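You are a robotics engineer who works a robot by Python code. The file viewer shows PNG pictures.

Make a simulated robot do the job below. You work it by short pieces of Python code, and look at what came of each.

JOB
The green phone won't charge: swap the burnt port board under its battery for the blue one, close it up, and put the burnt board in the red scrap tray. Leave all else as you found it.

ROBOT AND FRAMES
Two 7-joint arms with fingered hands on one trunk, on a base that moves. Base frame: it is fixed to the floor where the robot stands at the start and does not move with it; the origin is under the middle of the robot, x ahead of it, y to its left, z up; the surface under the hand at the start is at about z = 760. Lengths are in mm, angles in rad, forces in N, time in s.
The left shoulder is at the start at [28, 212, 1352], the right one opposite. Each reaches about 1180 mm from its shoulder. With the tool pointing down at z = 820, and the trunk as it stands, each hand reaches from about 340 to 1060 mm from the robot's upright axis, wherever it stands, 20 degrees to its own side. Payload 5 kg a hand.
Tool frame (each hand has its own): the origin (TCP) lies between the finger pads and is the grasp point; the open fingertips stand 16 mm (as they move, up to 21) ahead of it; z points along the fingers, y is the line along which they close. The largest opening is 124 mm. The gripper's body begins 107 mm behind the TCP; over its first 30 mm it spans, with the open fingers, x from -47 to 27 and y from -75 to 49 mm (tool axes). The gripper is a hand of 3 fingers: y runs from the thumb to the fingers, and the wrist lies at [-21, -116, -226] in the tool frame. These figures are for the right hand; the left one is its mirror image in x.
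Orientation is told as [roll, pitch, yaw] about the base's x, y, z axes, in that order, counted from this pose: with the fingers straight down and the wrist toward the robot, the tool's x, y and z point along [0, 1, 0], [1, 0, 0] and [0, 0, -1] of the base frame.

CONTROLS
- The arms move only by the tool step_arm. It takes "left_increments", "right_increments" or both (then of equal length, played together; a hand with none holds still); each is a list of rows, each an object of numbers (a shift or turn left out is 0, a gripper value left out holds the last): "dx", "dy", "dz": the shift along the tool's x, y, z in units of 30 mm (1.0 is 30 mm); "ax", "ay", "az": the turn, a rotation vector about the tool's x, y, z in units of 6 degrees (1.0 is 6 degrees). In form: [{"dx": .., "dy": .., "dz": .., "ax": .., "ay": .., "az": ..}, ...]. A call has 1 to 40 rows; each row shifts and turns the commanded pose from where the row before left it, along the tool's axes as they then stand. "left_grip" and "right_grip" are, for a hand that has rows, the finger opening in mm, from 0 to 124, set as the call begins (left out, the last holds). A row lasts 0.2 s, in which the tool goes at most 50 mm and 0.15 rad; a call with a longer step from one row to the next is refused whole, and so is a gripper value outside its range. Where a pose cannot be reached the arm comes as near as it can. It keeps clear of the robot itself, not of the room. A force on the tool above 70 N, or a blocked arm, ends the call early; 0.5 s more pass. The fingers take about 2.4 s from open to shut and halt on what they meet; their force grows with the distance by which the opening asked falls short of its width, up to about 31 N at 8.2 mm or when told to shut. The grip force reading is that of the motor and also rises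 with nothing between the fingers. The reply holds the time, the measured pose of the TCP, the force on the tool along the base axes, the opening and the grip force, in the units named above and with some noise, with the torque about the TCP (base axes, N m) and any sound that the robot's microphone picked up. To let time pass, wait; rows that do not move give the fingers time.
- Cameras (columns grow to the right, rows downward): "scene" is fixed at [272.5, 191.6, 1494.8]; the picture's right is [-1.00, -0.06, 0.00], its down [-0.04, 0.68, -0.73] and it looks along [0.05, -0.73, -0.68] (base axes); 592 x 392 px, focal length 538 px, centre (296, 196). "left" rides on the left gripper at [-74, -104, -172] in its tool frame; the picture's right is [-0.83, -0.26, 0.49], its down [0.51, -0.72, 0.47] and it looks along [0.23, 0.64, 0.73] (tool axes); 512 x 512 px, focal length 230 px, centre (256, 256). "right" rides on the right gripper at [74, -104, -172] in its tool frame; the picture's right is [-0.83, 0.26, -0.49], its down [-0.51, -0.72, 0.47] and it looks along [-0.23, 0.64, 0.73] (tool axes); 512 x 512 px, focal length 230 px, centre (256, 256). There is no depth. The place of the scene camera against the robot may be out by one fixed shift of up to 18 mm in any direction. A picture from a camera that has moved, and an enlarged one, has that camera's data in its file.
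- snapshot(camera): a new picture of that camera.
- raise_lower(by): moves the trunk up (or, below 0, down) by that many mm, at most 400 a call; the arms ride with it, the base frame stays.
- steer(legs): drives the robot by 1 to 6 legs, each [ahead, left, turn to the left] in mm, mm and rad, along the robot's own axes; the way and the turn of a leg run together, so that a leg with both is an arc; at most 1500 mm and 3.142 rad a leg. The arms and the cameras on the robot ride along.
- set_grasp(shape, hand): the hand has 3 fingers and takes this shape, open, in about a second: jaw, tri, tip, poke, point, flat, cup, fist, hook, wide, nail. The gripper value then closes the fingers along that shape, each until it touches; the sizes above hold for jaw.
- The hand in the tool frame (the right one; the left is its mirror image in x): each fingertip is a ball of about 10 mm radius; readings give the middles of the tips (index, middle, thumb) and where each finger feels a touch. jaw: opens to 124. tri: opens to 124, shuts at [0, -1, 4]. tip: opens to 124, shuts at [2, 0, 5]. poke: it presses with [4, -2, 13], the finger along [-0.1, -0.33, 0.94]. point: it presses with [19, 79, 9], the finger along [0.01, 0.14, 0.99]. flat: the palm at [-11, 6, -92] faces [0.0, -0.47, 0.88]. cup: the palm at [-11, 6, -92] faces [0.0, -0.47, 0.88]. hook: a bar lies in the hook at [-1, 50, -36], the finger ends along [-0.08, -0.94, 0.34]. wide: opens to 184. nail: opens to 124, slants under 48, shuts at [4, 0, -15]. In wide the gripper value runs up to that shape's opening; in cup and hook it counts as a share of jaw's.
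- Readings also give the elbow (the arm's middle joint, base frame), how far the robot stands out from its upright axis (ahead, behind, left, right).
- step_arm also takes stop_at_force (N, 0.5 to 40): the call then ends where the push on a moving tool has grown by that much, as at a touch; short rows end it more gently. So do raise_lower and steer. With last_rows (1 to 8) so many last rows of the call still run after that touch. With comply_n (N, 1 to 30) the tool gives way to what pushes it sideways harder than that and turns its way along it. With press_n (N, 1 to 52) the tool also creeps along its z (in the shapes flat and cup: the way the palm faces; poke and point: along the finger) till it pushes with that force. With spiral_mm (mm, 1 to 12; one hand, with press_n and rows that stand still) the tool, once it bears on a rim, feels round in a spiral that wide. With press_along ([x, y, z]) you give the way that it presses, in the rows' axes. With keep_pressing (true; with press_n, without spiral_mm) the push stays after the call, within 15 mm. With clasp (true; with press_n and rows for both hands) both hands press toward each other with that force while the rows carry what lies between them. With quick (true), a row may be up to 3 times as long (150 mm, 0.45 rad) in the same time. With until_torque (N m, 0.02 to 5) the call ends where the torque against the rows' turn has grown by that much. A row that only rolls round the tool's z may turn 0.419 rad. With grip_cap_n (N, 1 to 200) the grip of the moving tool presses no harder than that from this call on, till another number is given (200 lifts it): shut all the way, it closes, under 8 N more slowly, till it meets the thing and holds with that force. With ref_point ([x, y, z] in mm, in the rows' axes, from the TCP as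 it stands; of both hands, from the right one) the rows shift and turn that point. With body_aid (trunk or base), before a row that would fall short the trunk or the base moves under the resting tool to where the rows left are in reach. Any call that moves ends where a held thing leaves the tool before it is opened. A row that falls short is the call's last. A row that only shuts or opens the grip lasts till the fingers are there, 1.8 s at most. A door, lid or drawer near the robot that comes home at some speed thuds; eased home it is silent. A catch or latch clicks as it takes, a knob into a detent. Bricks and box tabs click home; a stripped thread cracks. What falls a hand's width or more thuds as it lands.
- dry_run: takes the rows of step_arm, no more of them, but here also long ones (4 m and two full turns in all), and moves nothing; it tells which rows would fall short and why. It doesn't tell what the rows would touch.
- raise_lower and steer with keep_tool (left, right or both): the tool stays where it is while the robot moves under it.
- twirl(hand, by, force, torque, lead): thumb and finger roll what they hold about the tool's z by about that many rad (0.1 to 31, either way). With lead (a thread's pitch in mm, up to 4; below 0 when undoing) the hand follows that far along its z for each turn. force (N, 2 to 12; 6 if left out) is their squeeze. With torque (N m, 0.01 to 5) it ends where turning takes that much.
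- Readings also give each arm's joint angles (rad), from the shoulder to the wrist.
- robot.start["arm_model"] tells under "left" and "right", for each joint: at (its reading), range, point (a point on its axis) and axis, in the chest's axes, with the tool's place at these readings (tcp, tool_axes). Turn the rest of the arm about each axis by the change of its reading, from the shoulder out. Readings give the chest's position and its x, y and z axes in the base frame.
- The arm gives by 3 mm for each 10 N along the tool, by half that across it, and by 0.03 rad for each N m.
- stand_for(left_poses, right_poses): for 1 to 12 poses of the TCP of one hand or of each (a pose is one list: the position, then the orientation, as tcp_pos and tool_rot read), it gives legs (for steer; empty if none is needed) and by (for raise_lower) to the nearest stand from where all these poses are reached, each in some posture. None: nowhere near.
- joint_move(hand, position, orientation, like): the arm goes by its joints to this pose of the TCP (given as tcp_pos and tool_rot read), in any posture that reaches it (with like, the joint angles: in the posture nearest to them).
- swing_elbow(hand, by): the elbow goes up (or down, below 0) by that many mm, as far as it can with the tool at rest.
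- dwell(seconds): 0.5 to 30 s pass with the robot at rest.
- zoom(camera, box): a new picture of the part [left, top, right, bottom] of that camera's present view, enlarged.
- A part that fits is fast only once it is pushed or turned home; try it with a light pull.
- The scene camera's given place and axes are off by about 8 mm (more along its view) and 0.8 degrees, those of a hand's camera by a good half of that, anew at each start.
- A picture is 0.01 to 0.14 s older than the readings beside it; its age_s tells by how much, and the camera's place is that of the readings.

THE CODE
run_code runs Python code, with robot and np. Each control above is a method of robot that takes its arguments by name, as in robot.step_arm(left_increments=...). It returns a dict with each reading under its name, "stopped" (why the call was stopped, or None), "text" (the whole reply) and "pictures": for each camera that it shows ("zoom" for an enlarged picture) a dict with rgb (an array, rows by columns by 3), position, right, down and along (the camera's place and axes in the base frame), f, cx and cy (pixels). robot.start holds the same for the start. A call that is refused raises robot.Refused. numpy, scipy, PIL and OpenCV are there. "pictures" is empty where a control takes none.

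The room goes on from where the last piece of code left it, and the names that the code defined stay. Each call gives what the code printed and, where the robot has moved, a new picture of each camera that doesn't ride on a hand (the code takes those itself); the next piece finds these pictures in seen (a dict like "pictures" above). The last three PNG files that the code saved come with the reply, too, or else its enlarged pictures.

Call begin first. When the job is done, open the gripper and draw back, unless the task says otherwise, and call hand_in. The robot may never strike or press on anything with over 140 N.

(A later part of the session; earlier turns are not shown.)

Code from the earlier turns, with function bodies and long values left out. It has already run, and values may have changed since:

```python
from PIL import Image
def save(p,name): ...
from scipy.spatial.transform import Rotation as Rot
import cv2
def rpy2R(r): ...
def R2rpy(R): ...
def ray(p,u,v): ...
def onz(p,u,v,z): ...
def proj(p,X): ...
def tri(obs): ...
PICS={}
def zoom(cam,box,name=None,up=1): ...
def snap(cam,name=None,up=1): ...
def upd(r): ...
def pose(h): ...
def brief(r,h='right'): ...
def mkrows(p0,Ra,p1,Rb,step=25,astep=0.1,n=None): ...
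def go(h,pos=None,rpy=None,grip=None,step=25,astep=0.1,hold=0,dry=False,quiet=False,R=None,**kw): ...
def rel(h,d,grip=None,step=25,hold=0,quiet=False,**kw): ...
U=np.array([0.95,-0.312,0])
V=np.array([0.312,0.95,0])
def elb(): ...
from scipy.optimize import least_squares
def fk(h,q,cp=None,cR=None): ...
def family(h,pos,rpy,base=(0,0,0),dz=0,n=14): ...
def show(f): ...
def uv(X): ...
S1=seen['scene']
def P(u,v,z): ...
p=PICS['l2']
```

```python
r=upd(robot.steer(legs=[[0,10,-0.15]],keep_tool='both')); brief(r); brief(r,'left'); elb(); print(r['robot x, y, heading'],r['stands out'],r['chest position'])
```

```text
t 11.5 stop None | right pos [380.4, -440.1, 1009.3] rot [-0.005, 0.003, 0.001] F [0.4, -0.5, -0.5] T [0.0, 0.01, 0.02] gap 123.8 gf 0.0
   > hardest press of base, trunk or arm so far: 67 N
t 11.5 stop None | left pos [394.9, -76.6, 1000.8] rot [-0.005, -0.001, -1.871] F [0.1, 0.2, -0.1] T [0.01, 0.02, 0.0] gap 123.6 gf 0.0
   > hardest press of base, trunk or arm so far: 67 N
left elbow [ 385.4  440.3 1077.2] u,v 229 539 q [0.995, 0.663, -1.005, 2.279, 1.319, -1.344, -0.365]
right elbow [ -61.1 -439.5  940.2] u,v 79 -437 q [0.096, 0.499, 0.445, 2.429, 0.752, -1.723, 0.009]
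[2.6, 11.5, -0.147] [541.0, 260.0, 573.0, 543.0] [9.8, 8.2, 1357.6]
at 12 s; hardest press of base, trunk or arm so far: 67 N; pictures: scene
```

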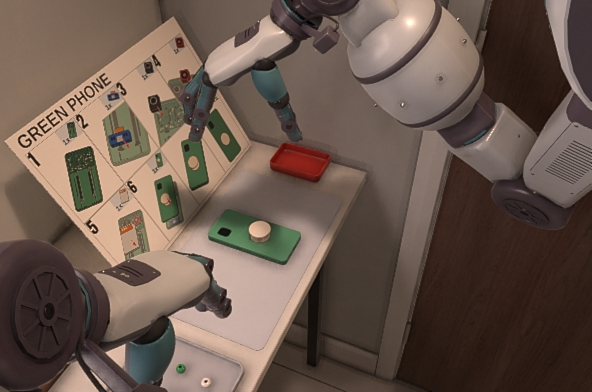

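```python
p=PICS['l1']
for n,(a,b,z) in dict(tableend=(122,660,760),cabfoot=(150,755,0),cabfoot2=(178,680,0)).items():
    X=onz(p,a/1.5,b/1.5,z);print(n,np.round(X),uv(X))
r=go('left',P(420,-30,1000),[0,0.0,-1.88]); elb()
for i in range(4):
    r=upd(robot.steer(legs=[[0,0,-0.14]],keep_tool='both')); brief(r); elb(); print(r['robot x, y, heading'],r['stands out'],r['chest position'])
    if r['stopped'] or 'leant' in r['text'] or np.array(r['right_elbow'])@V<-445 or np.array(r['left_elbow'])@V>560: break
```

```text
tableend [597. 546. 760.] [397. 705. 760.]
cabfoot [ 510. 1572.    0.] [  -6. 1653.    0.]
cabfoot2 [ 701. 1456.    0.] [ 212. 1602.    0.]
t 12.8 stop None | left pos [389.4, -158.8, 999.2] rot [0.0, 0.004, -1.882] F [0.2, -0.1, -0.6] T [0.07, 0.02, -0.03] gap 123.6 gf 0.0
   > left joints allow a turn about the tool's z of: [3.142, -1.571]
   > hardest press of base, trunk or arm so far: 67 N
left elbow [ 414.4  355.7 1062.7] u,v 283 467 q [1.045, 0.475, -1.077, 2.185, 1.229, -1.374, -0.286]
right elbow [ -61.1 -439.5  940.2] u,v 79 -437 q [0.096, 0.499, 0.445, 2.429, 0.752, -1.723, 0.009]
t 14.4 stop None | right pos [382.0, -439.4, 1008.9] rot [-0.008, 0.009, -0.003] F [-0.4, 0.4, 0.5] T [-0.02, 0.03, 0.01] gap 123.8 gf 0.0
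   > hardest press of base, trunk or arm so far: 67 N
left elbow [ 442.3  361.6 1071.2] u,v 307 482 q [0.997, 0.611, -1.011, 2.255, 1.211, -1.335, -0.227]
right elbow [ -61.4 -441.5  941.2] u,v 79 -439 q [0.248, 0.508, 0.223, 2.375, 0.714, -1.73, 0.014]
[1.3, 9.9, -0.286] [592.0, 260.0, 552.0, 537.0] [9.7, 7.7, 1357.7]
t 16.2 stop None | right pos [381.0, -440.0, 1009.1] rot [-0.012, 0.012, -0.007] F [-0.1, 0.2, 0.7] T [0.02, -0.02, 0.0] gap 123.8 gf 0.1
   > hardest press of base, trunk or arm so far: 67 N
left elbow [ 473.4  362.7 1086.6] u,v 337 492 q [0.939, 0.756, -0.941, 2.328, 1.194, -1.29, -0.164]
right elbow [ -59.2 -436.2  937.1] u,v 80 -433 q [0.393, 0.473, 0.023, 2.314, 0.679, -1.738, 0.0]
[3.5, 10.3, -0.43] [631.0, 260.0, 611.0, 516.0] [8.3, 7.0, 1357.2]
t 18.1 stop None | right pos [380.7, -439.9, 1009.5] rot [-0.015, 0.012, -0.009] F [-0.2, -0.8, -0.8] T [-0.01, 0.0, 0.01] gap 123.8 gf 0.1
   > hardest press of base, trunk or arm so far: 67 N
left elbow [ 504.3  370.7 1111. ] u,v 363 510 q [0.859, 0.915, -0.867, 2.396, 1.182, -1.216, -0.101]
right elbow [ -63.  -423.1  940.3] u,v 72 -422 q [0.511, 0.408, -0.147, 2.246, 0.651, -1.74, -0.03]
[1.3, 7.0, -0.567] [658.0, 260.0, 664.0, 479.0] [7.5, 6.4, 1357.0]
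t 19.8 stop None | right pos [381.0, -439.9, 1008.7] rot [-0.017, 0.012, -0.01] F [0.0, 0.1, 0.4] T [0.0, -0.04, -0.03] gap 123.8 gf 0.0
   > hardest press of base, trunk or arm so far: 67 N
left elbow [ 536.4  375.6 1155.9] u,v 392 524 q [0.759, 1.094, -0.791, 2.464, 1.164, -1.112, -0.028]
right elbow [ -59.7 -411.9  937.8] u,v 72 -410 q [0.609, 0.335, -0.298, 2.173, 0.634, -1.73, -0.059]
[0.3, 10.3, -0.706] [672.0, 260.0, 711.0, 441.0] [7.2, 4.3, 1357.2]
at 20 s; hardest press of base, trunk or arm so far: 67 N; pictures: scene
```

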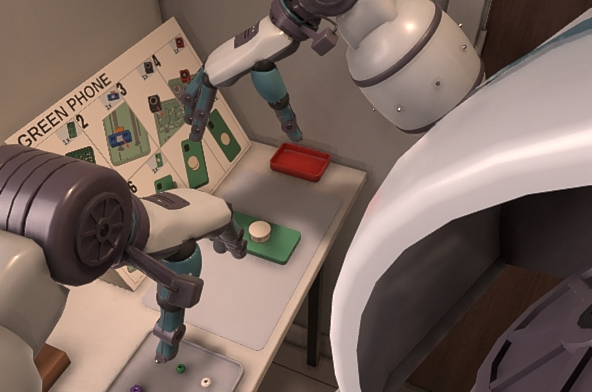

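```python
def safe_go(h,pos,rpy,seg=40,aseg=0.15,vlim=-445,**kw):
    p0,Ra=pose(h);Rb=rpy2R(rpy);rv=Rot.from_matrix(Ra.T@Rb).as_rotvec()
    n=max(1,int(np.ceil(np.linalg.norm(pos-p0)/seg)),int(np.ceil(np.linalg.norm(rv)/aseg)))
    for i in range(1,n+1):
        r=go(h,p0+(pos-p0)*i/n,R=Ra@Rot.from_rotvec(rv*i/n).as_matrix(),quiet=True,**kw)
        e=np.array(r['right_elbow']);print(i,n,uv(np.array(r[h+'_tcp_pos'])),'relbow',uv(e),r['stopped'])
        if r['stopped'] or 'leant' in r['text'] or e@V<vlim: print('HALT');break
    brief(r,h);return r
r=safe_go('right',P(380,-330,900),[0,0,-0.2],grip=10)
if np.array(r['right_elbow'])@V>-445: r=safe_go('right',P(270,-370,860),[0,0,-0.3])
elb()
snap('right','r2',1.5)
```

```text
1 5 [ 474. -306.  987.] relbow [  31. -412.  932.] None
2 5 [ 454. -310.  965.] relbow [   0. -403.  923.] None
3 5 [ 427. -317.  943.] relbow [ -45. -400.  916.] None
4 5 [ 404. -325.  922.] relbow [ -84. -390.  913.] None
5 5 [ 379. -329.  900.] relbow [-121. -381.  913.] None
t 24.4 stop None | right pos [257.8, -430.6, 900.5] rot [0.001, 0.003, -0.201] F [0.1, 0.3, -0.1] T [0.01, 0.02, 0.01] gap 10.7 gf 0.0
   > right joints allow a turn about the tool's z of: [2.094, -4.014]
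   > hardest press of base, trunk or arm so far: 67 N
1 4 [ 351. -338.  888.] relbow [-159. -381.  922.] None
2 4 [ 325. -349.  882.] relbow [-193. -370.  927.] None
3 4 [ 295. -361.  869.] relbow [-235. -365.  940.] None
4 4 [ 272. -369.  859.] relbow [-266. -360.  950.] None
t 27.6 stop None | right pos [143.4, -435.5, 858.6] rot [-0.005, -0.001, -0.296] F [-0.1, 0.0, 0.2] T [-0.04, 0.05, 0.01] gap 10.7 gf 0.0
   > right joints allow a turn about the tool's z of: [0.873, -4.363]
   > hardest press of base, trunk or arm so far: 67 N
left elbow [ 539.7  373.5 1153.4] u,v 396 523 q [0.759, 1.094, -0.791, 2.464, 1.164, -1.112, -0.028]
right elbow [-365.6 -259.1  950.4] u,v -266 -360 q [-0.166, 0.492, 0.059, 2.419, 0.55, -1.304, -0.059]
at 28 s; hardest press of base, trunk or arm so far: 67 N; pictures: scene, r2.png
```

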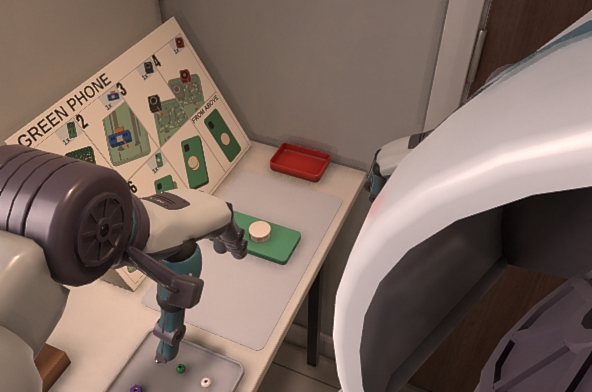

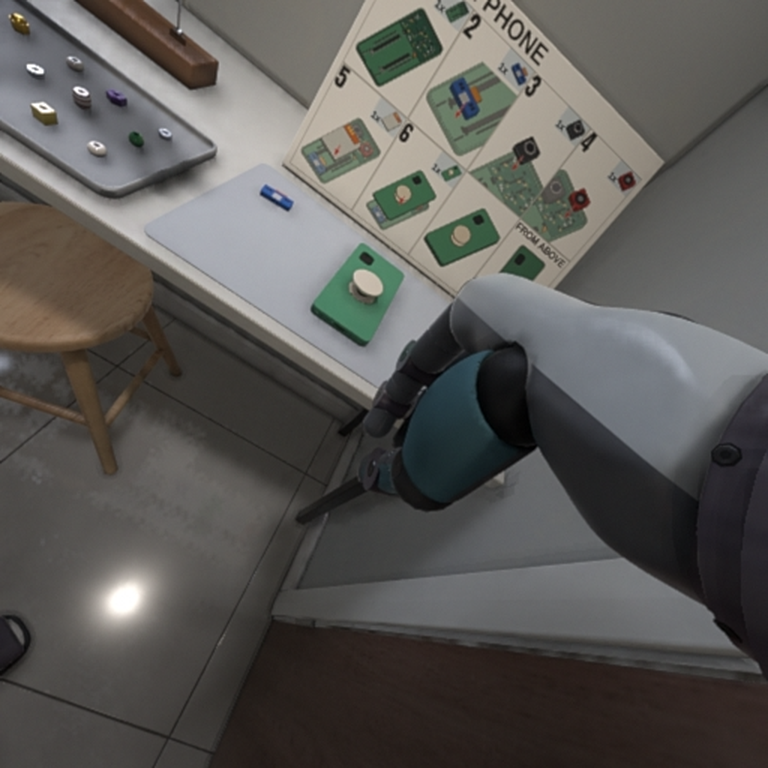

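```python
r=go('left',P(500,-180,900),[0,0,-1.885]); elb()
for i in range(4):
    r=upd(robot.dwell(seconds=0.5)); p=snap('left'); print(r['left_tcp_pos'],r['left_tool_rot'],p['position'],p['along'],p['right'])
snap('left','l3',1.5)
zoom('right',[190,140,290,240],'z1',2)
```

```text
t 30.2 stop None | left pos [418.2, -327.2, 898.0] rot [0.001, 0.001, -1.886] F [-0.1, 0.8, -0.9] T [0.02, -0.03, 0.05] gap 123.6 gf 0.0
   > left joints allow a turn about the tool's z of: [3.316, -2.443]
   > hardest press of base, trunk or arm so far: 67 N
left elbow [ 527.9  211.3 1049.7] u,v 436 365 q [0.857, 0.695, -0.946, 2.047, 1.004, -1.147, -0.136]
right elbow [-362.8 -257.9  950.9] u,v -264 -358 q [-0.162, 0.492, 0.059, 2.419, 0.55, -1.307, -0.059]
[418.2, -327.2, 897.9] [0.001, 0.001, -1.886] [ 381.5 -203.9 1070.7] [ 0.0211 -0.6817 -0.7313] [-0.7072  0.5069 -0.4929]
[418.2, -327.1, 897.9] [0.001, 0.001, -1.886] [ 381.5 -203.9 1070.6] [ 0.0211 -0.6816 -0.7314] [-0.7072  0.5069 -0.4928]
[418.2, -327.1, 897.9] [0.001, 0.001, -1.885] [ 381.5 -203.8 1070.6] [ 0.0211 -0.6816 -0.7314] [-0.7072  0.5069 -0.4928]
[418.2, -327.1, 897.9] [0.001, 0.001, -1.886] [ 381.5 -203.8 1070.7] [ 0.0211 -0.6816 -0.7314] [-0.7072  0.5069 -0.4928]
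at 32 s; hardest press of base, trunk or arm so far: 67 N; pictures: scene, l3.png, z1.png
```

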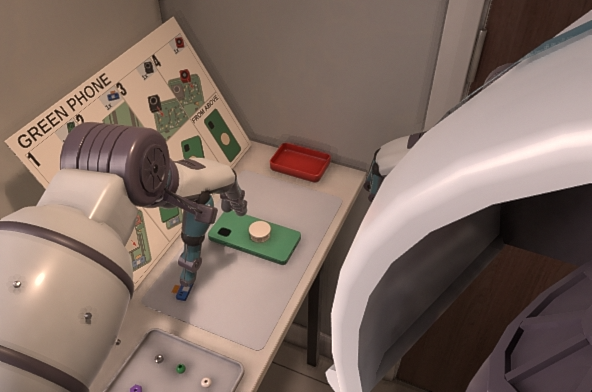

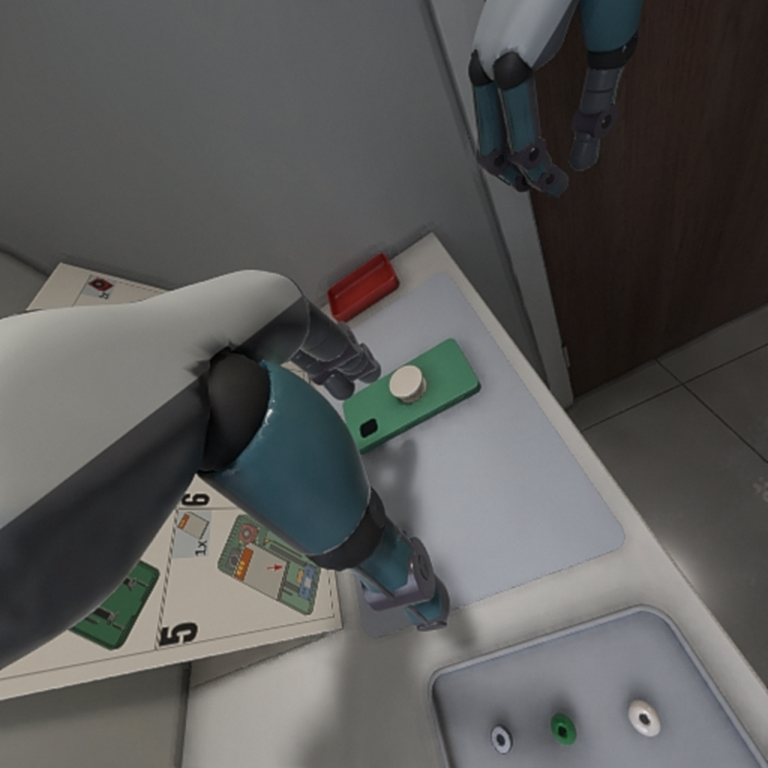

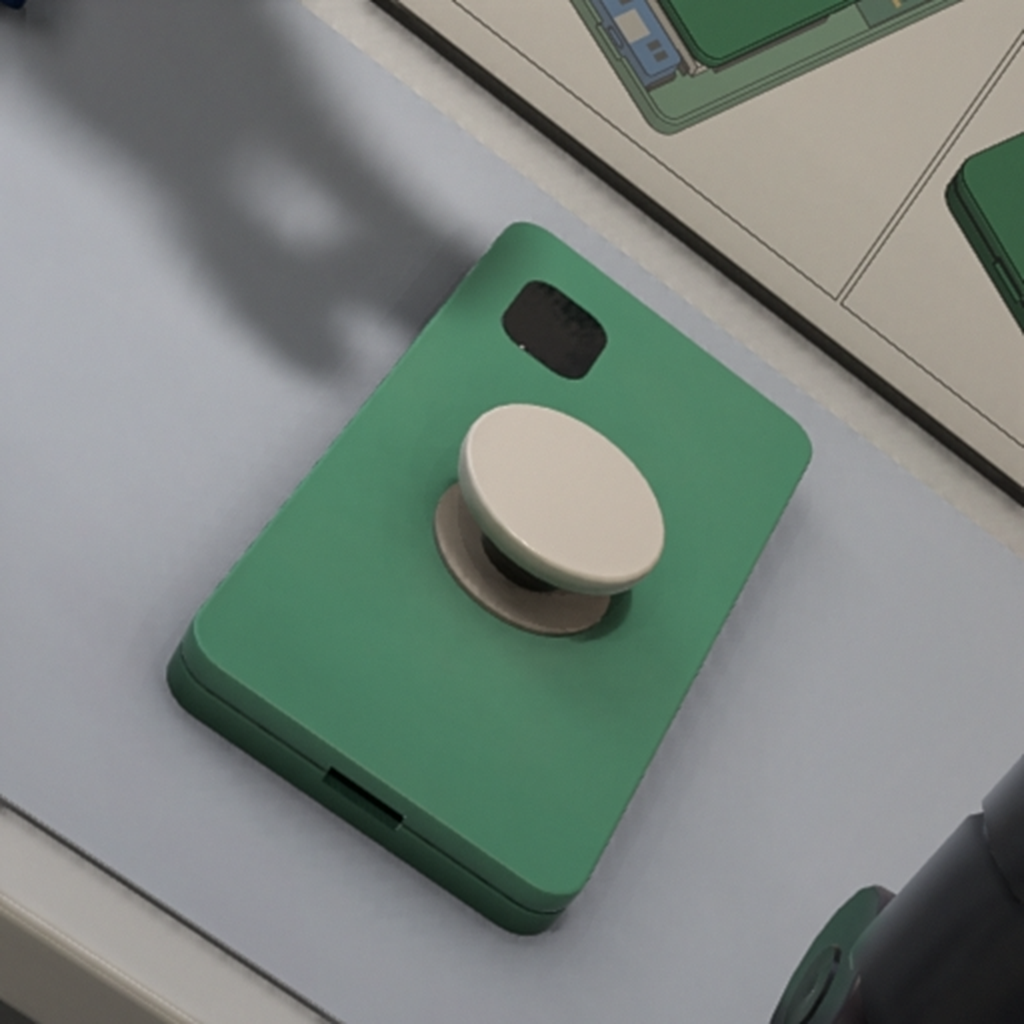

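```python
import time
def mosaic(cam,k=3):
    base=snap(cam);N=512
    edges=np.linspace(0,512,k+1).round().astype(int)
    f=base['f']*k;cx=base['cx']*k;cy=base['cy']*k
    out=np.zeros((N*k,N*k,3),np.uint8);info=[]
    for i in range(k):
        for j in range(k):
            p=zoom(cam,[edges[j],edges[i],edges[j+1],edges[i+1]])
            s=f/p['f']
            # pixel centres at +0.5
            M=np.array([[s,0,cx-s*p['cx']+0.5*s-0.5],[0,s,cy-s*p['cy']+0.5*s-0.5]])
            w=cv2.warpAffine(np.asarray(p['rgb']).astype('uint8'),M,(N*k,N*k),flags=cv2.INTER_LINEAR,borderMode=cv2.BORDER_REPLICATE)
            out[edges[i]*k:edges[i+1]*k,edges[j]*k:edges[j+1]*k]=w[edges[i]*k:edges[i+1]*k,edges[j]*k:edges[j+1]*k]
            info.append((p['f'],p['cx'],p['cy']))
    m=dict(base);m.update(rgb=out,f=f,cx=cx,cy=cy,info=info,cam=cam)
    return m
t=time.time()
CAL=[mosaic('left',4)];print(time.time()-t,CAL[0]['info'][:5],snap('left')['f'])
RM=[mosaic('right',4)]
r=go('left',P(480,-120,930),[0,0,-1.0]); elb()
upd(robot.dwell(seconds=0.5));CAL.append(mosaic('left',4))
Image.fromarray(CAL[1]['rgb']).resize((1024,1024)).save('a.png')
print(time.time()-t)
```

```text
11.04708743095398 [(920.2, 1024.0, 1024.0), (920.2, 512.0, 1024.0), (920.2, 0.0, 1024.0), (920.2, -512.0, 1024.0), (920.2, 1024.0, 512.0)] 230.1
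t 34.5 stop None | left pos [419.9, -265.6, 931.2] rot [-0.007, 0.001, -0.999] F [1.0, -0.1, -0.5] T [-0.04, -0.02, -0.04] gap 123.6 gf 0.0
   > left joints allow a turn about the tool's z of: [4.363, -0.698]
   > hardest press of base, trunk or arm so far: 67 N
left elbow [ 475.2  250.1 1003.7] u,v 373 386 q [0.641, 0.675, -0.819, 2.344, 0.361, -1.531, 0.789]
right elbow [-362.8 -257.9  950.9] u,v -264 -358 q [-0.164, 0.492, 0.059, 2.417, 0.55, -1.306, -0.059]
37.05986213684082
at 35 s; hardest press of base, trunk or arm so far: 67 N; pictures: scene, a.png
```

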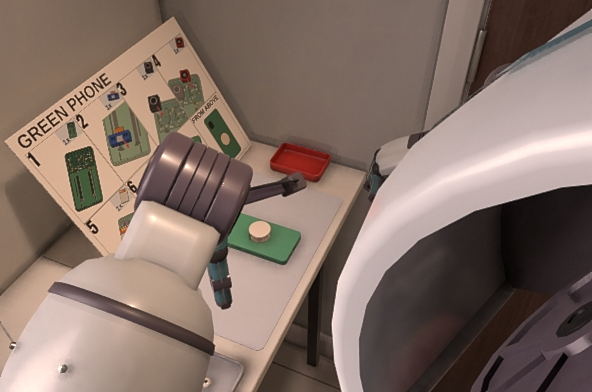

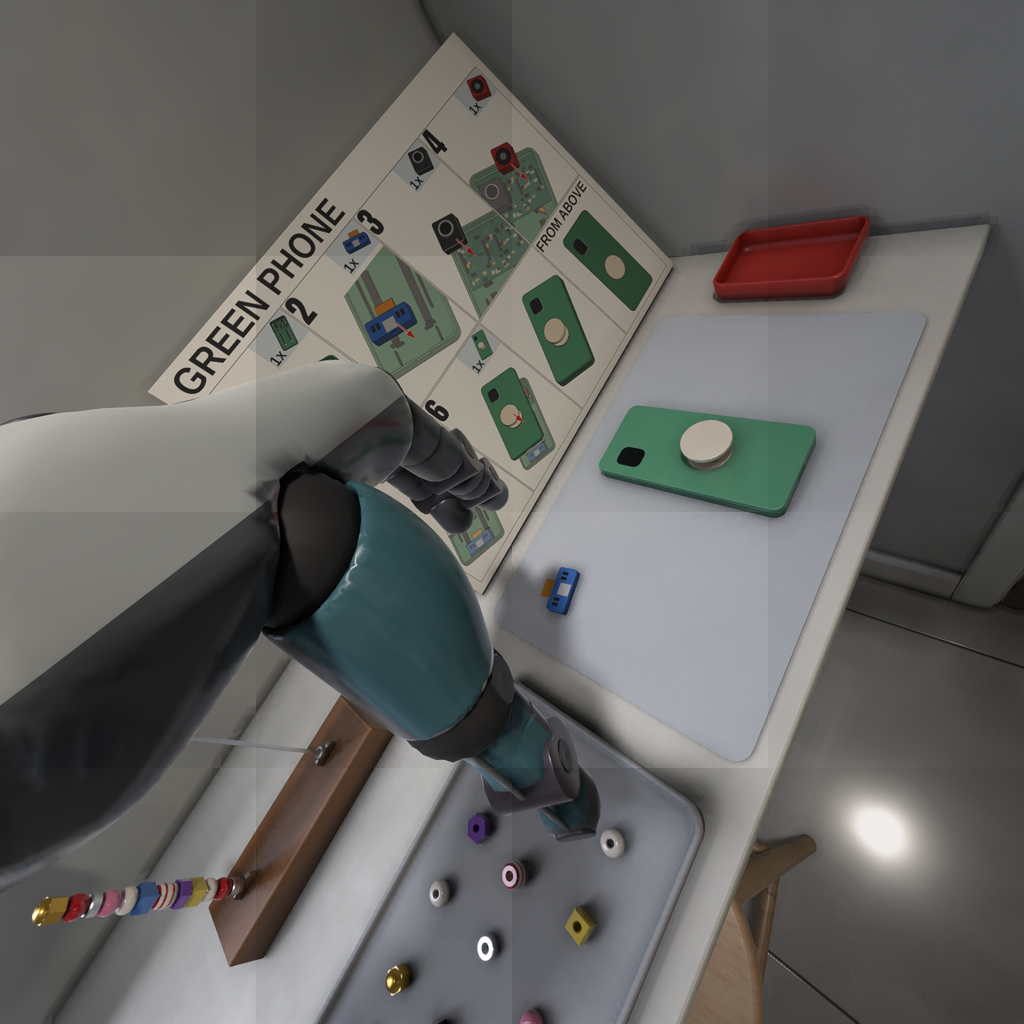

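```python
for pos,rpy in ((P(500,-170,900),[0,0,-0.55]),(P(500,-240,900),[0.0,0.3,-1.0]),(P(530,-230,880),[0.25,0,-1.3]),(P(500,-140,900),[-0.25,-0.1,-1.4])):
    r=go('left',pos,rpy); elb()
    if r['stopped'] or 'leant' in r['text']: break
    upd(robot.dwell(seconds=0.5));CAL.append(mosaic('left',4))
Image.fromarray(np.vstack([np.hstack([cv2.resize(c['rgb'],(600,600),interpolation=cv2.INTER_AREA) for c in CAL[i:i+2]]) for i in (2,4)])).save('a.png')
```

```text
t 36.5 stop None | left pos [421.6, -316.2, 899.3] rot [0.0, -0.001, -0.546] F [-0.1, -0.6, 0.0] T [0.03, -0.03, -0.05] gap 123.6 gf 0.0
   > left joints allow a turn about the tool's z of: [4.712, -0.349]
   > hardest press of base, trunk or arm so far: 67 N
left elbow [423.6 159.2 953.8] u,v 353 283 q [0.639, 0.438, -0.878, 2.197, 0.028, -1.789, 1.084]
right elbow [-362.8 -257.9  950.9] u,v -264 -358 q [-0.162, 0.492, 0.059, 2.419, 0.55, -1.307, -0.059]
t 39.4 stop None | left pos [400.9, -383.1, 900.1] rot [0.01, 0.298, -0.998] F [-0.4, 1.0, 0.7] T [-0.04, 0.03, 0.01] gap 123.6 gf 0.0
   > left joints allow a turn about the tool's z of: [3.84, -0.524]
   > hardest press of base, trunk or arm so far: 67 N
left elbow [449.6  68.3 979.4] u,v 406 205 q [0.819, 0.325, -0.859, 1.948, 0.469, -1.772, 0.688]
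right elbow [-364.9 -258.   950.2] u,v -266 -359 q [-0.164, 0.492, 0.059, 2.419, 0.55, -1.307, -0.059]
t 41.6 stop None | left pos [430.9, -383.2, 880.5] rot [0.246, 0.001, -1.3] F [1.0, -0.8, -0.6] T [0.01, 0.0, 0.02] gap 123.6 gf 0.1
   > left joints allow a turn about the tool's z of: [4.014, -2.094]
   > hardest press of base, trunk or arm so far: 67 N
left elbow [479.1 133.4 997.2] u,v 414 276 q [0.812, 0.478, -1.021, 2.046, 0.25, -1.435, 0.464]
right elbow [-364.9 -258.   950.2] u,v -266 -359 q [-0.164, 0.492, 0.059, 2.419, 0.55, -1.306, -0.059]
t 43.7 stop None | left pos [428.5, -287.5, 900.7] rot [-0.255, -0.106, -1.401] F [0.2, 0.3, 0.4] T [-0.02, -0.01, 0.0] gap 123.6 gf 0.0
   > left joints allow a turn about the tool's z of: [3.491, -1.396]
   > hardest press of base, trunk or arm so far: 67 N
left elbow [ 493.1  301.7 1039.8] u,v 374 440 q [0.628, 0.808, -0.775, 2.147, 0.887, -0.972, 0.328]
right elbow [-364.9 -258.   950.2] u,v -266 -359 q [-0.164, 0.492, 0.059, 2.419, 0.55, -1.306, -0.059]
at 44 s; hardest press of base, trunk or arm so far: 67 N; pictures: scene, a.png
```

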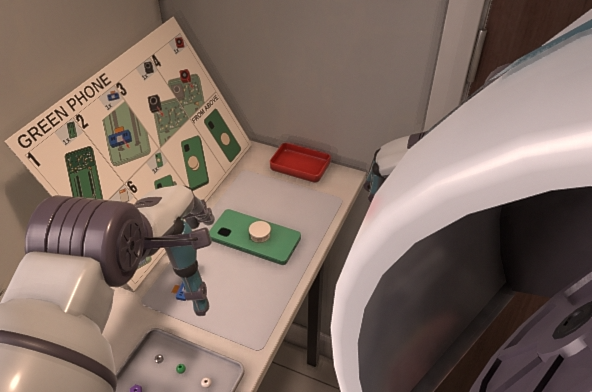

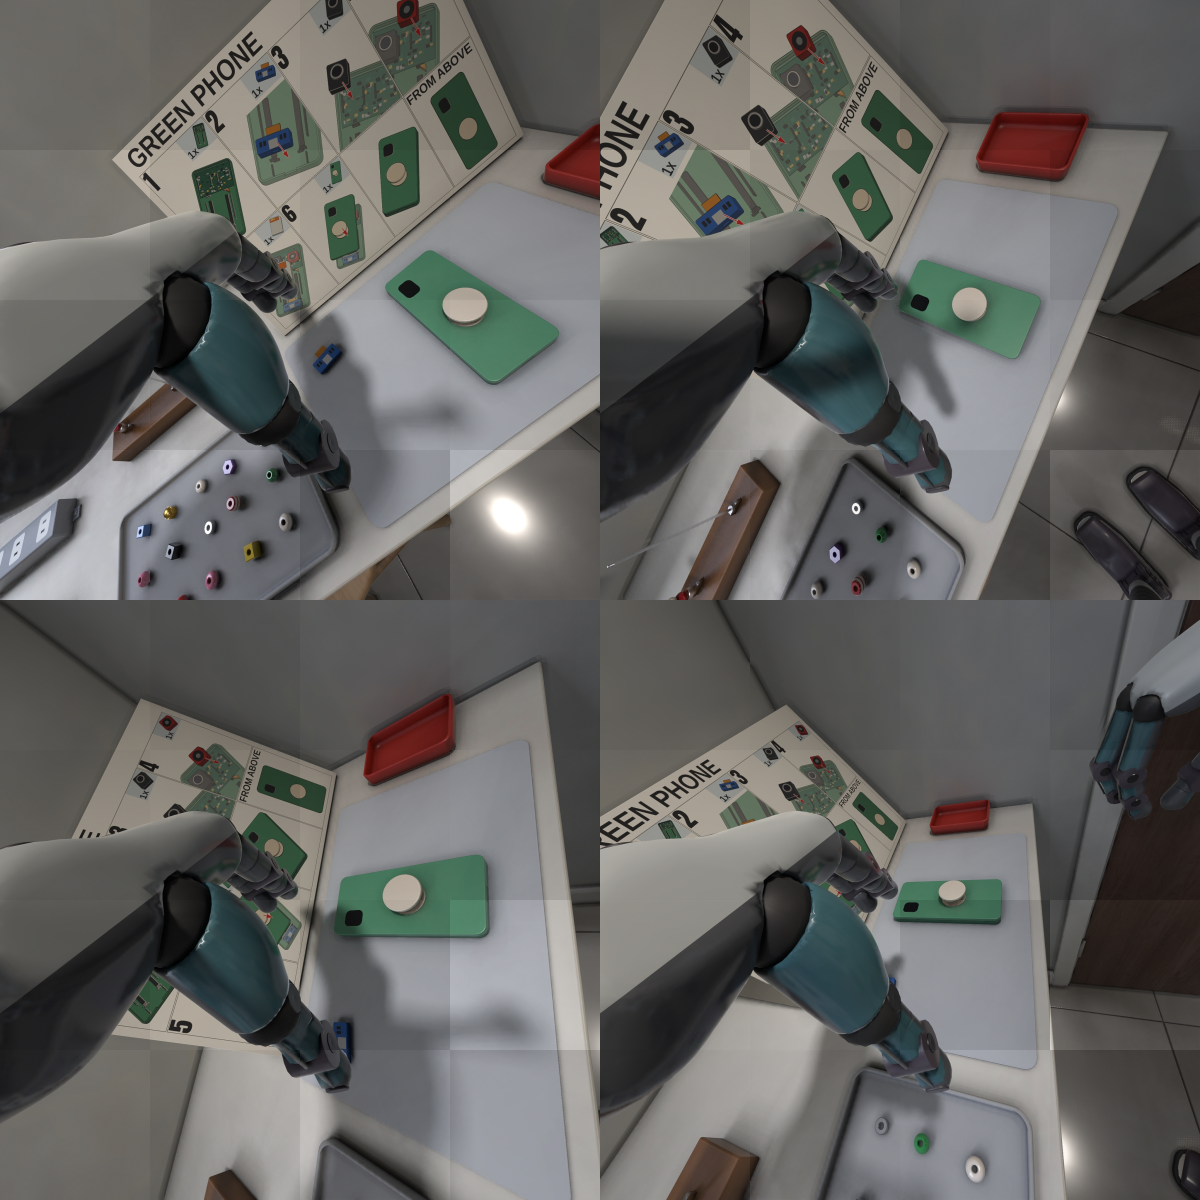

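```python
handmask=np.full((2048,2048),255,np.uint8)
poly=np.array([[0,400],[330,345],[410,370],[470,430],[525,495],[500,540],[505,660],[590,740],[615,830],[580,855],[530,830],[470,790],[400,750],[250,650],[0,900]])*2
cv2.fillPoly(handmask,[poly.astype(np.int32)],0)
sift=cv2.SIFT_create(contrastThreshold=0.02)
def feats(m,mask=None):
    g=cv2.cvtColor(m['rgb'],cv2.COLOR_RGB2GRAY)
    k,d=sift.detectAndCompute(g,mask)
    return np.array([x.pt for x in k])+0.5-0.25,d
FE=[feats(c,handmask) for c in CAL]
def camR(p):
    M=np.array([p['right'],p['down'],p['along']],float).T
    u_,_,vt=np.linalg.svd(M);return u_@vt
def corr(p,x):
    R=camR(p);q=dict(p)
    R2=R@Rot.from_rotvec(x[3:6]).as_matrix()
    q['position']=np.array(p['position'])+R@x[:3];q['right'],q['down'],q['along']=R2.T
    return q
def rays(p,uv_):
    d=np.c_[(uv_[:,0]-p['cx'])/p['f'],(uv_[:,1]-p['cy'])/p['f'],np.ones(len(uv_))]@camR(p).T
    return np.array(p['position']),d/np.linalg.norm(d,axis=1)[:,None]
def pairres(p,q,a,b):
    o1,d1=rays(p,a);o2,d2=rays(q,b)
    n=np.cross(d1,d2);nn=np.linalg.norm(n,axis=1);w=o2-o1
    t1=np.einsum('ij,ij->i',np.cross(w,d2),n)/nn**2;t2=np.einsum('ij,ij->i',np.cross(w,d1),n)/nn**2
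    dist=(n@w)/nn
    return dist/np.sqrt(t1**2+t2**2)*920,(o1+d1*t1[:,None]+o2+d2*t2[:,None])/2,t1,t2
bf=cv2.BFMatcher();MT=[]
for i in range(len(CAL)):
    for j in range(i+1,len(CAL)):
        ms=[m for m,n in bf.knnMatch(FE[i][1],FE[j][1],k=2) if m.distance<0.75*n.distance]
        a=np.array([FE[i][0][m.queryIdx] for m in ms]);b=np.array([FE[j][0][m.trainIdx] for m in ms])
        e,X,t1,t2=pairres(CAL[i],CAL[j],a,b)
        ok=(abs(e)<15)&(t1>150)&(t2>150)&(t1<900)&(X[:,2]>730)&(X@U>380)
        print(i,j,len(ms),ok.sum(),np.round(np.median(e[ok]),1) if ok.sum() else '')
        if ok.sum()>4: MT.append((i,j,a[ok],b[ok]))
def res(x):
    C=[corr(c,x) for c in CAL]
    return np.concatenate([pairres(C[i],C[j],a,b)[0] for i,j,a,b in MT])
s=least_squares(res,np.zeros(6),loss='cauchy',f_scale=0.5,x_scale=[1,1,1,.003,.003,.003])
print(s.x,np.median(abs(res(np.zeros(6)))),np.median(abs(res(s.x))))
print(np.sqrt(np.diag(np.linalg.inv(s.jac.T@s.jac)))*0.5)
C=[corr(c,s.x) for c in CAL]
for i,j,a,b in MT:
    e=pairres(C[i],C[j],a,b)[0];print(i,j,len(e),np.round(np.median(e),2),np.round(np.median(abs(e)),2))
XL=s.x
```

```text
0 1 76 6 2.7
0 2 101 42 -5.1
0 3 53 0 
0 4 133 48 -4.3
0 5 121 26 4.3
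1 2 586 417 -0.3
1 3 492 348 2.8
1 4 444 229 -1.8
1 5 342 202 1.0
2 3 562 356 5.8
2 4 473 166 -7.3
2 5 217 58 0.3
3 4 338 183 -2.3
3 5 250 151 4.2
4 5 229 109 0.5
[-3.40746434e+00 -3.86669196e+00  6.47620970e+00  2.16885245e-03
  2.93434143e-03  5.46216426e-04] 2.4259272448930402 0.4745897343622083
[0.13180598 0.13332917 0.1836512  0.00025057 0.00026604 0.00029448]
0 1 6 2.66 2.66
0 2 42 -0.23 0.33
0 4 48 -2.03 2.09
0 5 26 -0.18 0.68
1 2 417 -0.7 0.78
1 3 348 0.19 0.29
1 4 229 -0.29 0.39
1 5 202 1.88 2.07
2 3 356 -0.08 0.23
2 4 166 0.16 0.24
2 5 58 1.11 1.71
3 4 183 0.05 0.15
3 5 151 2.82 3.09
4 5 109 -0.28 0.36
at 44 s; hardest press of base, trunk or arm so far: 67 N; pictures: none, as the robot has not moved
```

```python
from scipy.sparse import lil_matrix
def build_tracks(CAMS,FE,gate=8,ratio=0.8):
    par={}
    def find(a):
        while par.setdefault(a,a)!=a: a=par[a]
        return a
    for i in range(len(CAMS)):
        for j in range(i+1,len(CAMS)):
            ms=[m for m,n in bf.knnMatch(FE[i][1],FE[j][1],k=2) if m.distance<ratio*n.distance]
            if not ms: continue
            a=np.array([FE[i][0][m.queryIdx] for m in ms]);b=np.array([FE[j][0][m.trainIdx] for m in ms])
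            e,X,t1,t2=pairres(CAMS[i],CAMS[j],a,b)
            ok=(abs(e)<gate)&(t1>150)&(t2>150)&(t1<900)&(X[:,2]>730)&(X@U>380)
            for k in np.where(ok)[0]: par[find((i,tuple(np.round(a[k],2))))]=find((j,tuple(np.round(b[k],2))))
    G={}
    for a in list(par): G.setdefault(find(a),[]).append(a)
    return [g for g in G.values() if len(set(x[0] for x in g))==len(g) and len(g)>=2]
C=[corr(c,XL) for c in CAL]
TR=[g for g in build_tracks(C,FE) if len(g)>=3]
print(len(TR))
vi=np.array([x[0] for g in TR for x in g]);pi_=np.array([k for k,g in enumerate(TR) for x in g]);ob=np.array([x[1] for g in TR for x in g])
def tri_all(C,vi,pi_,ob,w=None):
    n=pi_.max()+1;A=np.zeros((n,3,3));b=np.zeros((n,3))
    for i,c in enumerate(C):
        m=vi==i
        if not m.any(): continue
        o,d=rays(c,ob[m]);M=np.eye(3)-d[:,:,None]*d[:,None,:]
        np.add.at(A,pi_[m],M);np.add.at(b,pi_[m],M@o)
    X=np.linalg.solve(A,b[:,:,None])[:,:,0]
    e=np.zeros_like(ob)
    for i,c in enumerate(C):
        m=vi==i
        if m.any(): e[m]=proj(c,X[pi_[m]])-ob[m]
    return X,e
def cams(x): return [corr(corr(c,x[:6]),x[6+6*i:12+6*i]) for i,c in enumerate(CAL)]
sig=np.array([.5,.5,.5,.001,.001,.001])
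def res(x):
    e=tri_all(cams(x),vi,pi_,ob)[1].ravel()/0.4
    e=np.sign(e)*np.sqrt(np.log1p(e**2))
    return np.r_[e,x[6:]/np.tile(sig,len(CAL))]
s=least_squares(res,np.r_[XL,np.zeros(6*len(CAL))],x_scale=np.tile([1,1,1,.003,.003,.003],len(CAL)+1),max_nfev=40)
np.set_printoptions(suppress=True,precision=4,linewidth=160)
print(s.x[:6]);print(np.sqrt(np.diag(np.linalg.inv(s.jac.T@s.jac)))[:6])
X,e=tri_all(cams(s.x),vi,pi_,ob)
for i in range(len(CAL)):
    d=s.x[6+6*i:12+6*i];R=camR(CAL[i]);print(i,(vi==i).sum(),np.round(np.median(abs(e[vi==i])),2),R@d[:3],R@d[3:])
```

```text
323
[-2.5032 -0.0169  7.4738  0.009  -0.0023  0.0027]
[0.8655 0.8344 1.5694 0.0015 0.0014 0.0018]
0 10 1.11 [-0.0029  0.1688 -0.2139] [ 0.     -0.0007  0.0009]
1 281 0.12 [-0.6711  0.0073 -0.1273] [ 0.0003  0.0004 -0.0012]
2 246 0.22 [ 0.1309 -0.3079  0.6915] [-0.0001 -0.0009  0.0003]
3 263 0.17 [-0.0715  0.7791 -0.6188] [ 0.0005  0.0004 -0.0002]
4 169 0.13 [ 0.0451 -0.7614  0.2262] [-0.0003  0.0002 -0.0003]
5 179 0.2 [0.5745 0.1158 0.0463] [-0.0002  0.0006  0.0004]
at 44 s; hardest press of base, trunk or arm so far: 67 N; pictures: none, as the robot has not moved
```

```python
XL=s.x[:6].copy();CC=cams(s.x)
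YAW0=np.arctan2(U[1],U[0]);U=np.array([np.cos(YAW0),np.sin(YAW0),0]);V=np.array([-U[1],U[0],0])
def ortho(p,u0,u1,v0,v1,z,s=6):
    # picture: right = -v, up = +u  (as seen from the robot)
    vv=np.arange(v1,v0,-1/s)-0.5/s;uu=np.arange(u1,u0,-1/s)-0.5/s
    Vv,Uu=np.meshgrid(vv,uu)
    X=Uu[...,None]*U+Vv[...,None]*V+np.array([0,0,z])
    px=proj(p,X.reshape(-1,3)).reshape(*Uu.shape,2)-0.5
    return cv2.remap(np.asarray(p['rgb']).astype('uint8'),px[...,0].astype('float32'),px[...,1].astype('float32'),cv2.INTER_CUBIC)
def blob(p,u,v,z,half,fn,s=8):
    im=ortho(p,u-half,u+half,v-half,v+half,z,s)
    m=fn(im.astype(float)).astype('uint8')
    n,lab,st,ce=cv2.connectedComponentsWithStats(m)
    if n<2: return None
    k=1+np.argmax(st[1:,4]);c=ce[k]+0.5
    X=P(u+half-c[1]/s,v+half-c[0]/s,z)
    return X,st[k,4]/s/s,st[k,2:4]/s
obs=[]
for c in CC:
    b=blob(c,572,-287,773,22,lambda im:im[...,1]<0.5*np.median(im[...,1])+12)
    print(np.round([b[0]@U,b[0]@V],1),b[1:]);obs.append((c,*proj(c,b[0])))
X,e=tri(obs[1:]);print(X@U,X@V,X[2],e)
ZC=X[2]
Image.fromarray(np.hstack([ortho(CC[i],410,610,-360,-250,ZC,4) for i in (1,3,4)])).save('a.png')
```

```text
[ 559.1 -297.8] (np.float64(336.15625), array([19., 19.]))
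[ 559.4 -297.5] (np.float64(354.109375), array([19.5  , 19.625]))
[ 559.3 -296.7] (np.float64(352.9375), array([19.375, 19.5  ]))
[ 559.2 -296.4] (np.float64(340.734375), array([19.125, 19.25 ]))
[ 559.6 -296.6] (np.float64(359.171875), array([19.375, 20.   ]))
[ 559.2 -297.8] (np.float64(349.890625), array([19.5 , 19.25]))
558.2100958904838 -296.12299120438587 775.0234426212372 [array([-0.3,  0.3]), array([-0.1, -0.1]), array([0.1, 0.2]), array([-0. , -0.5]), array([ 0.2, -0. ])]
at 44 s; hardest press of base, trunk or arm so far: 67 N; pictures: a.png
```

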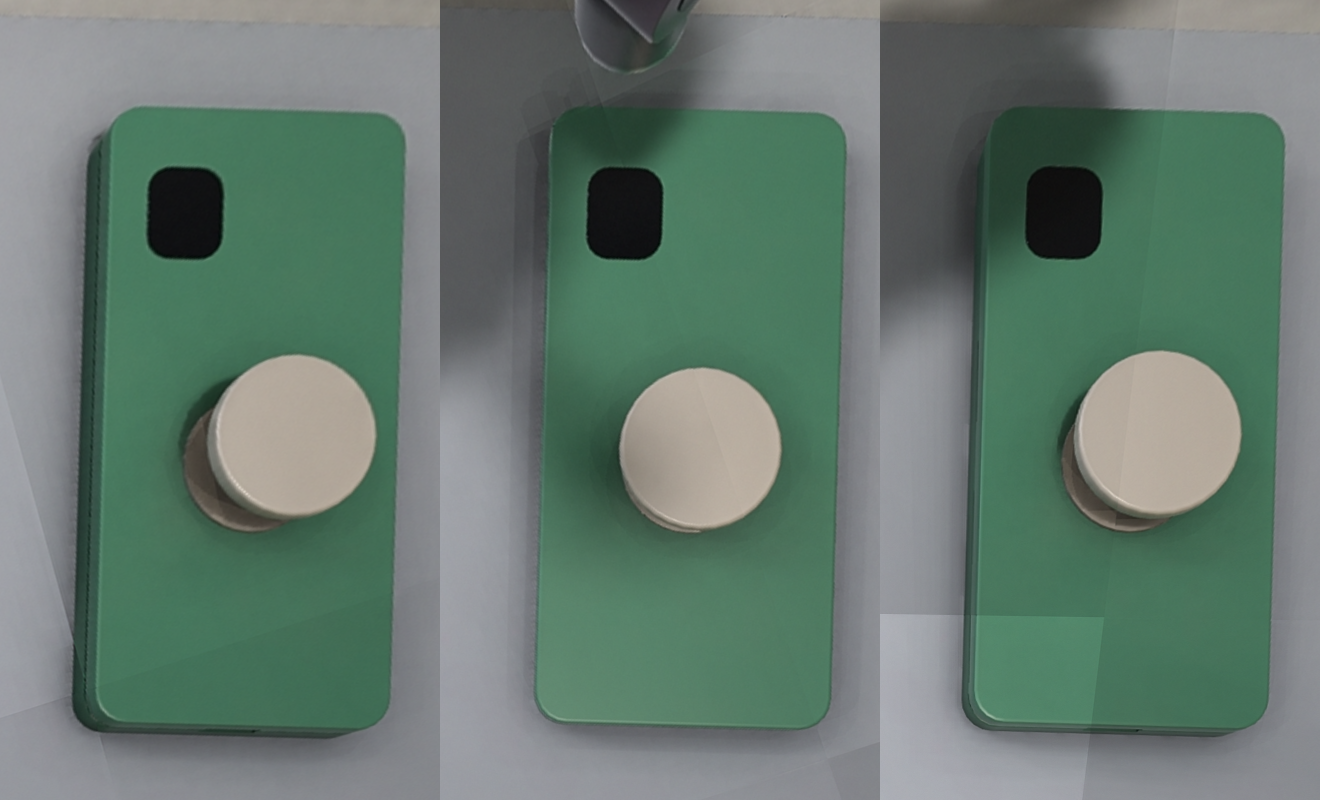

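```python
obs=[]
for c in CC:
    b=blob(c,557,-296,775,20,lambda im:im[...,1]<0.5*np.median(im[...,1])+8)
    print(np.round([b[0]@U,b[0]@V],1),b[1:]);obs.append((c,*proj(c,b[0])))
X,e=tri(obs[1:]);print(X@U,X@V,X[2],e);WIN=X
obs=[]
for c in CC:
    b=blob(c,505,-312,790,28,lambda im:(im[...,0]>im[...,1])&(im[...,0]>0.86*im[200:250,200:250,0].mean()))
    print(np.round([b[0]@U,b[0]@V],1),b[1:]);obs.append((c,*proj(c,b[0])))
X,e=tri(obs[:]);print(X@U,X@V,X[2],e)
# right camera by PnP on the poster
Xp,e=tri_all(CC,vi,pi_,ob)
good=np.array([abs(e[pi_==k]).max()<1 for k in range(len(TR))])
# plane
Q=Xp[good&(Xp@U>630)&(Xp@V<-100)];c0=Q.mean(0);n0=np.linalg.svd(Q-c0)[2][2]
for it in range(3):
    m=abs((Q-c0)@n0)<2;c0=Q[m].mean(0);n0=np.linalg.svd(Q[m]-c0)[2][2]
n0*=np.sign(n0[2]);print('poster plane',uv(c0),n0@U,n0@V,n0[2],np.std((Q[m]-c0)@n0),m.sum())
pe1=np.cross(n0,[0,0,1]);pe1/=np.linalg.norm(pe1);pe1*=-np.sign(pe1@V);pe2=np.cross(n0,pe1);pe2*=np.sign(pe2[2])
def porth(p,s=2.5):
    a=np.arange(-300,260,1/s)+0.5/s;b=np.arange(200,-200,-1/s)-0.5/s
    A,B=np.meshgrid(a,b);X=c0+A[...,None]*pe1+B[...,None]*pe2
    px=proj(p,X.reshape(-1,3)).reshape(*A.shape,2)-0.5
    return cv2.remap(np.asarray(p['rgb']).astype('uint8'),px[...,0].astype('float32'),px[...,1].astype('float32'),cv2.INTER_LINEAR),X
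Image.fromarray(porth(CC[2])[0]).save('a.png');Image.fromarray(porth(RM[0])[0]).save('b.png')
```

```text
[ 556.7 -296.3] (np.float64(400.53125), array([19.25, 23.  ]))
[ 556.7 -296.3] (np.float64(400.78125), array([19.25 , 23.125]))
[ 556.6 -296.1] (np.float64(402.96875), array([19.25, 23.25]))
[ 556.7 -296.2] (np.float64(398.703125), array([19.125, 23.125]))
[ 556.9 -295.9] (np.float64(401.5625), array([19.125, 23.25 ]))
[ 556.7 -296.1] (np.float64(401.21875), array([19.25 , 23.125]))
556.6213927519204 -296.0534026273719 775.1518684848735 [array([-0.2,  0.3]), array([-0.2, -0.2]), array([-0.1,  0.2]), array([ 0.5, -0.6]), array([ 0. , -0.1])]
[ 494.5 -314.2] (np.float64(1107.671875), array([38.125, 36.125]))
[ 494.8 -313.9] (np.float64(1108.5625), array([37.875, 36.5  ]))
[ 494.7 -313.1] (np.float64(1114.3125), array([38.125, 36.5  ]))
[ 495.  -314.2] (np.float64(1007.21875), array([37.875, 36.125]))
[ 495.  -313.1] (np.float64(1118.96875), array([38.  , 36.75]))
[ 494.5 -314.3] (np.float64(1108.0625), array([38.25 , 36.125]))
494.48992969131916 -313.3279730350656 790.79782230603 [array([-0.2,  0.6]), array([-0.1,  0.2]), array([ 1.2, -1.5]), array([-0. ,  2.3]), array([ 0.4, -1.9]), array([-0.4,  0.3])]
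poster plane [ 718. -427.  921.] -0.8661826698232912 0.022149879549468503 0.4992363822216281 0.47067589727820874 230
at 44 s; hardest press of base, trunk or arm so far: 67 N; pictures: a.png, b.png
```

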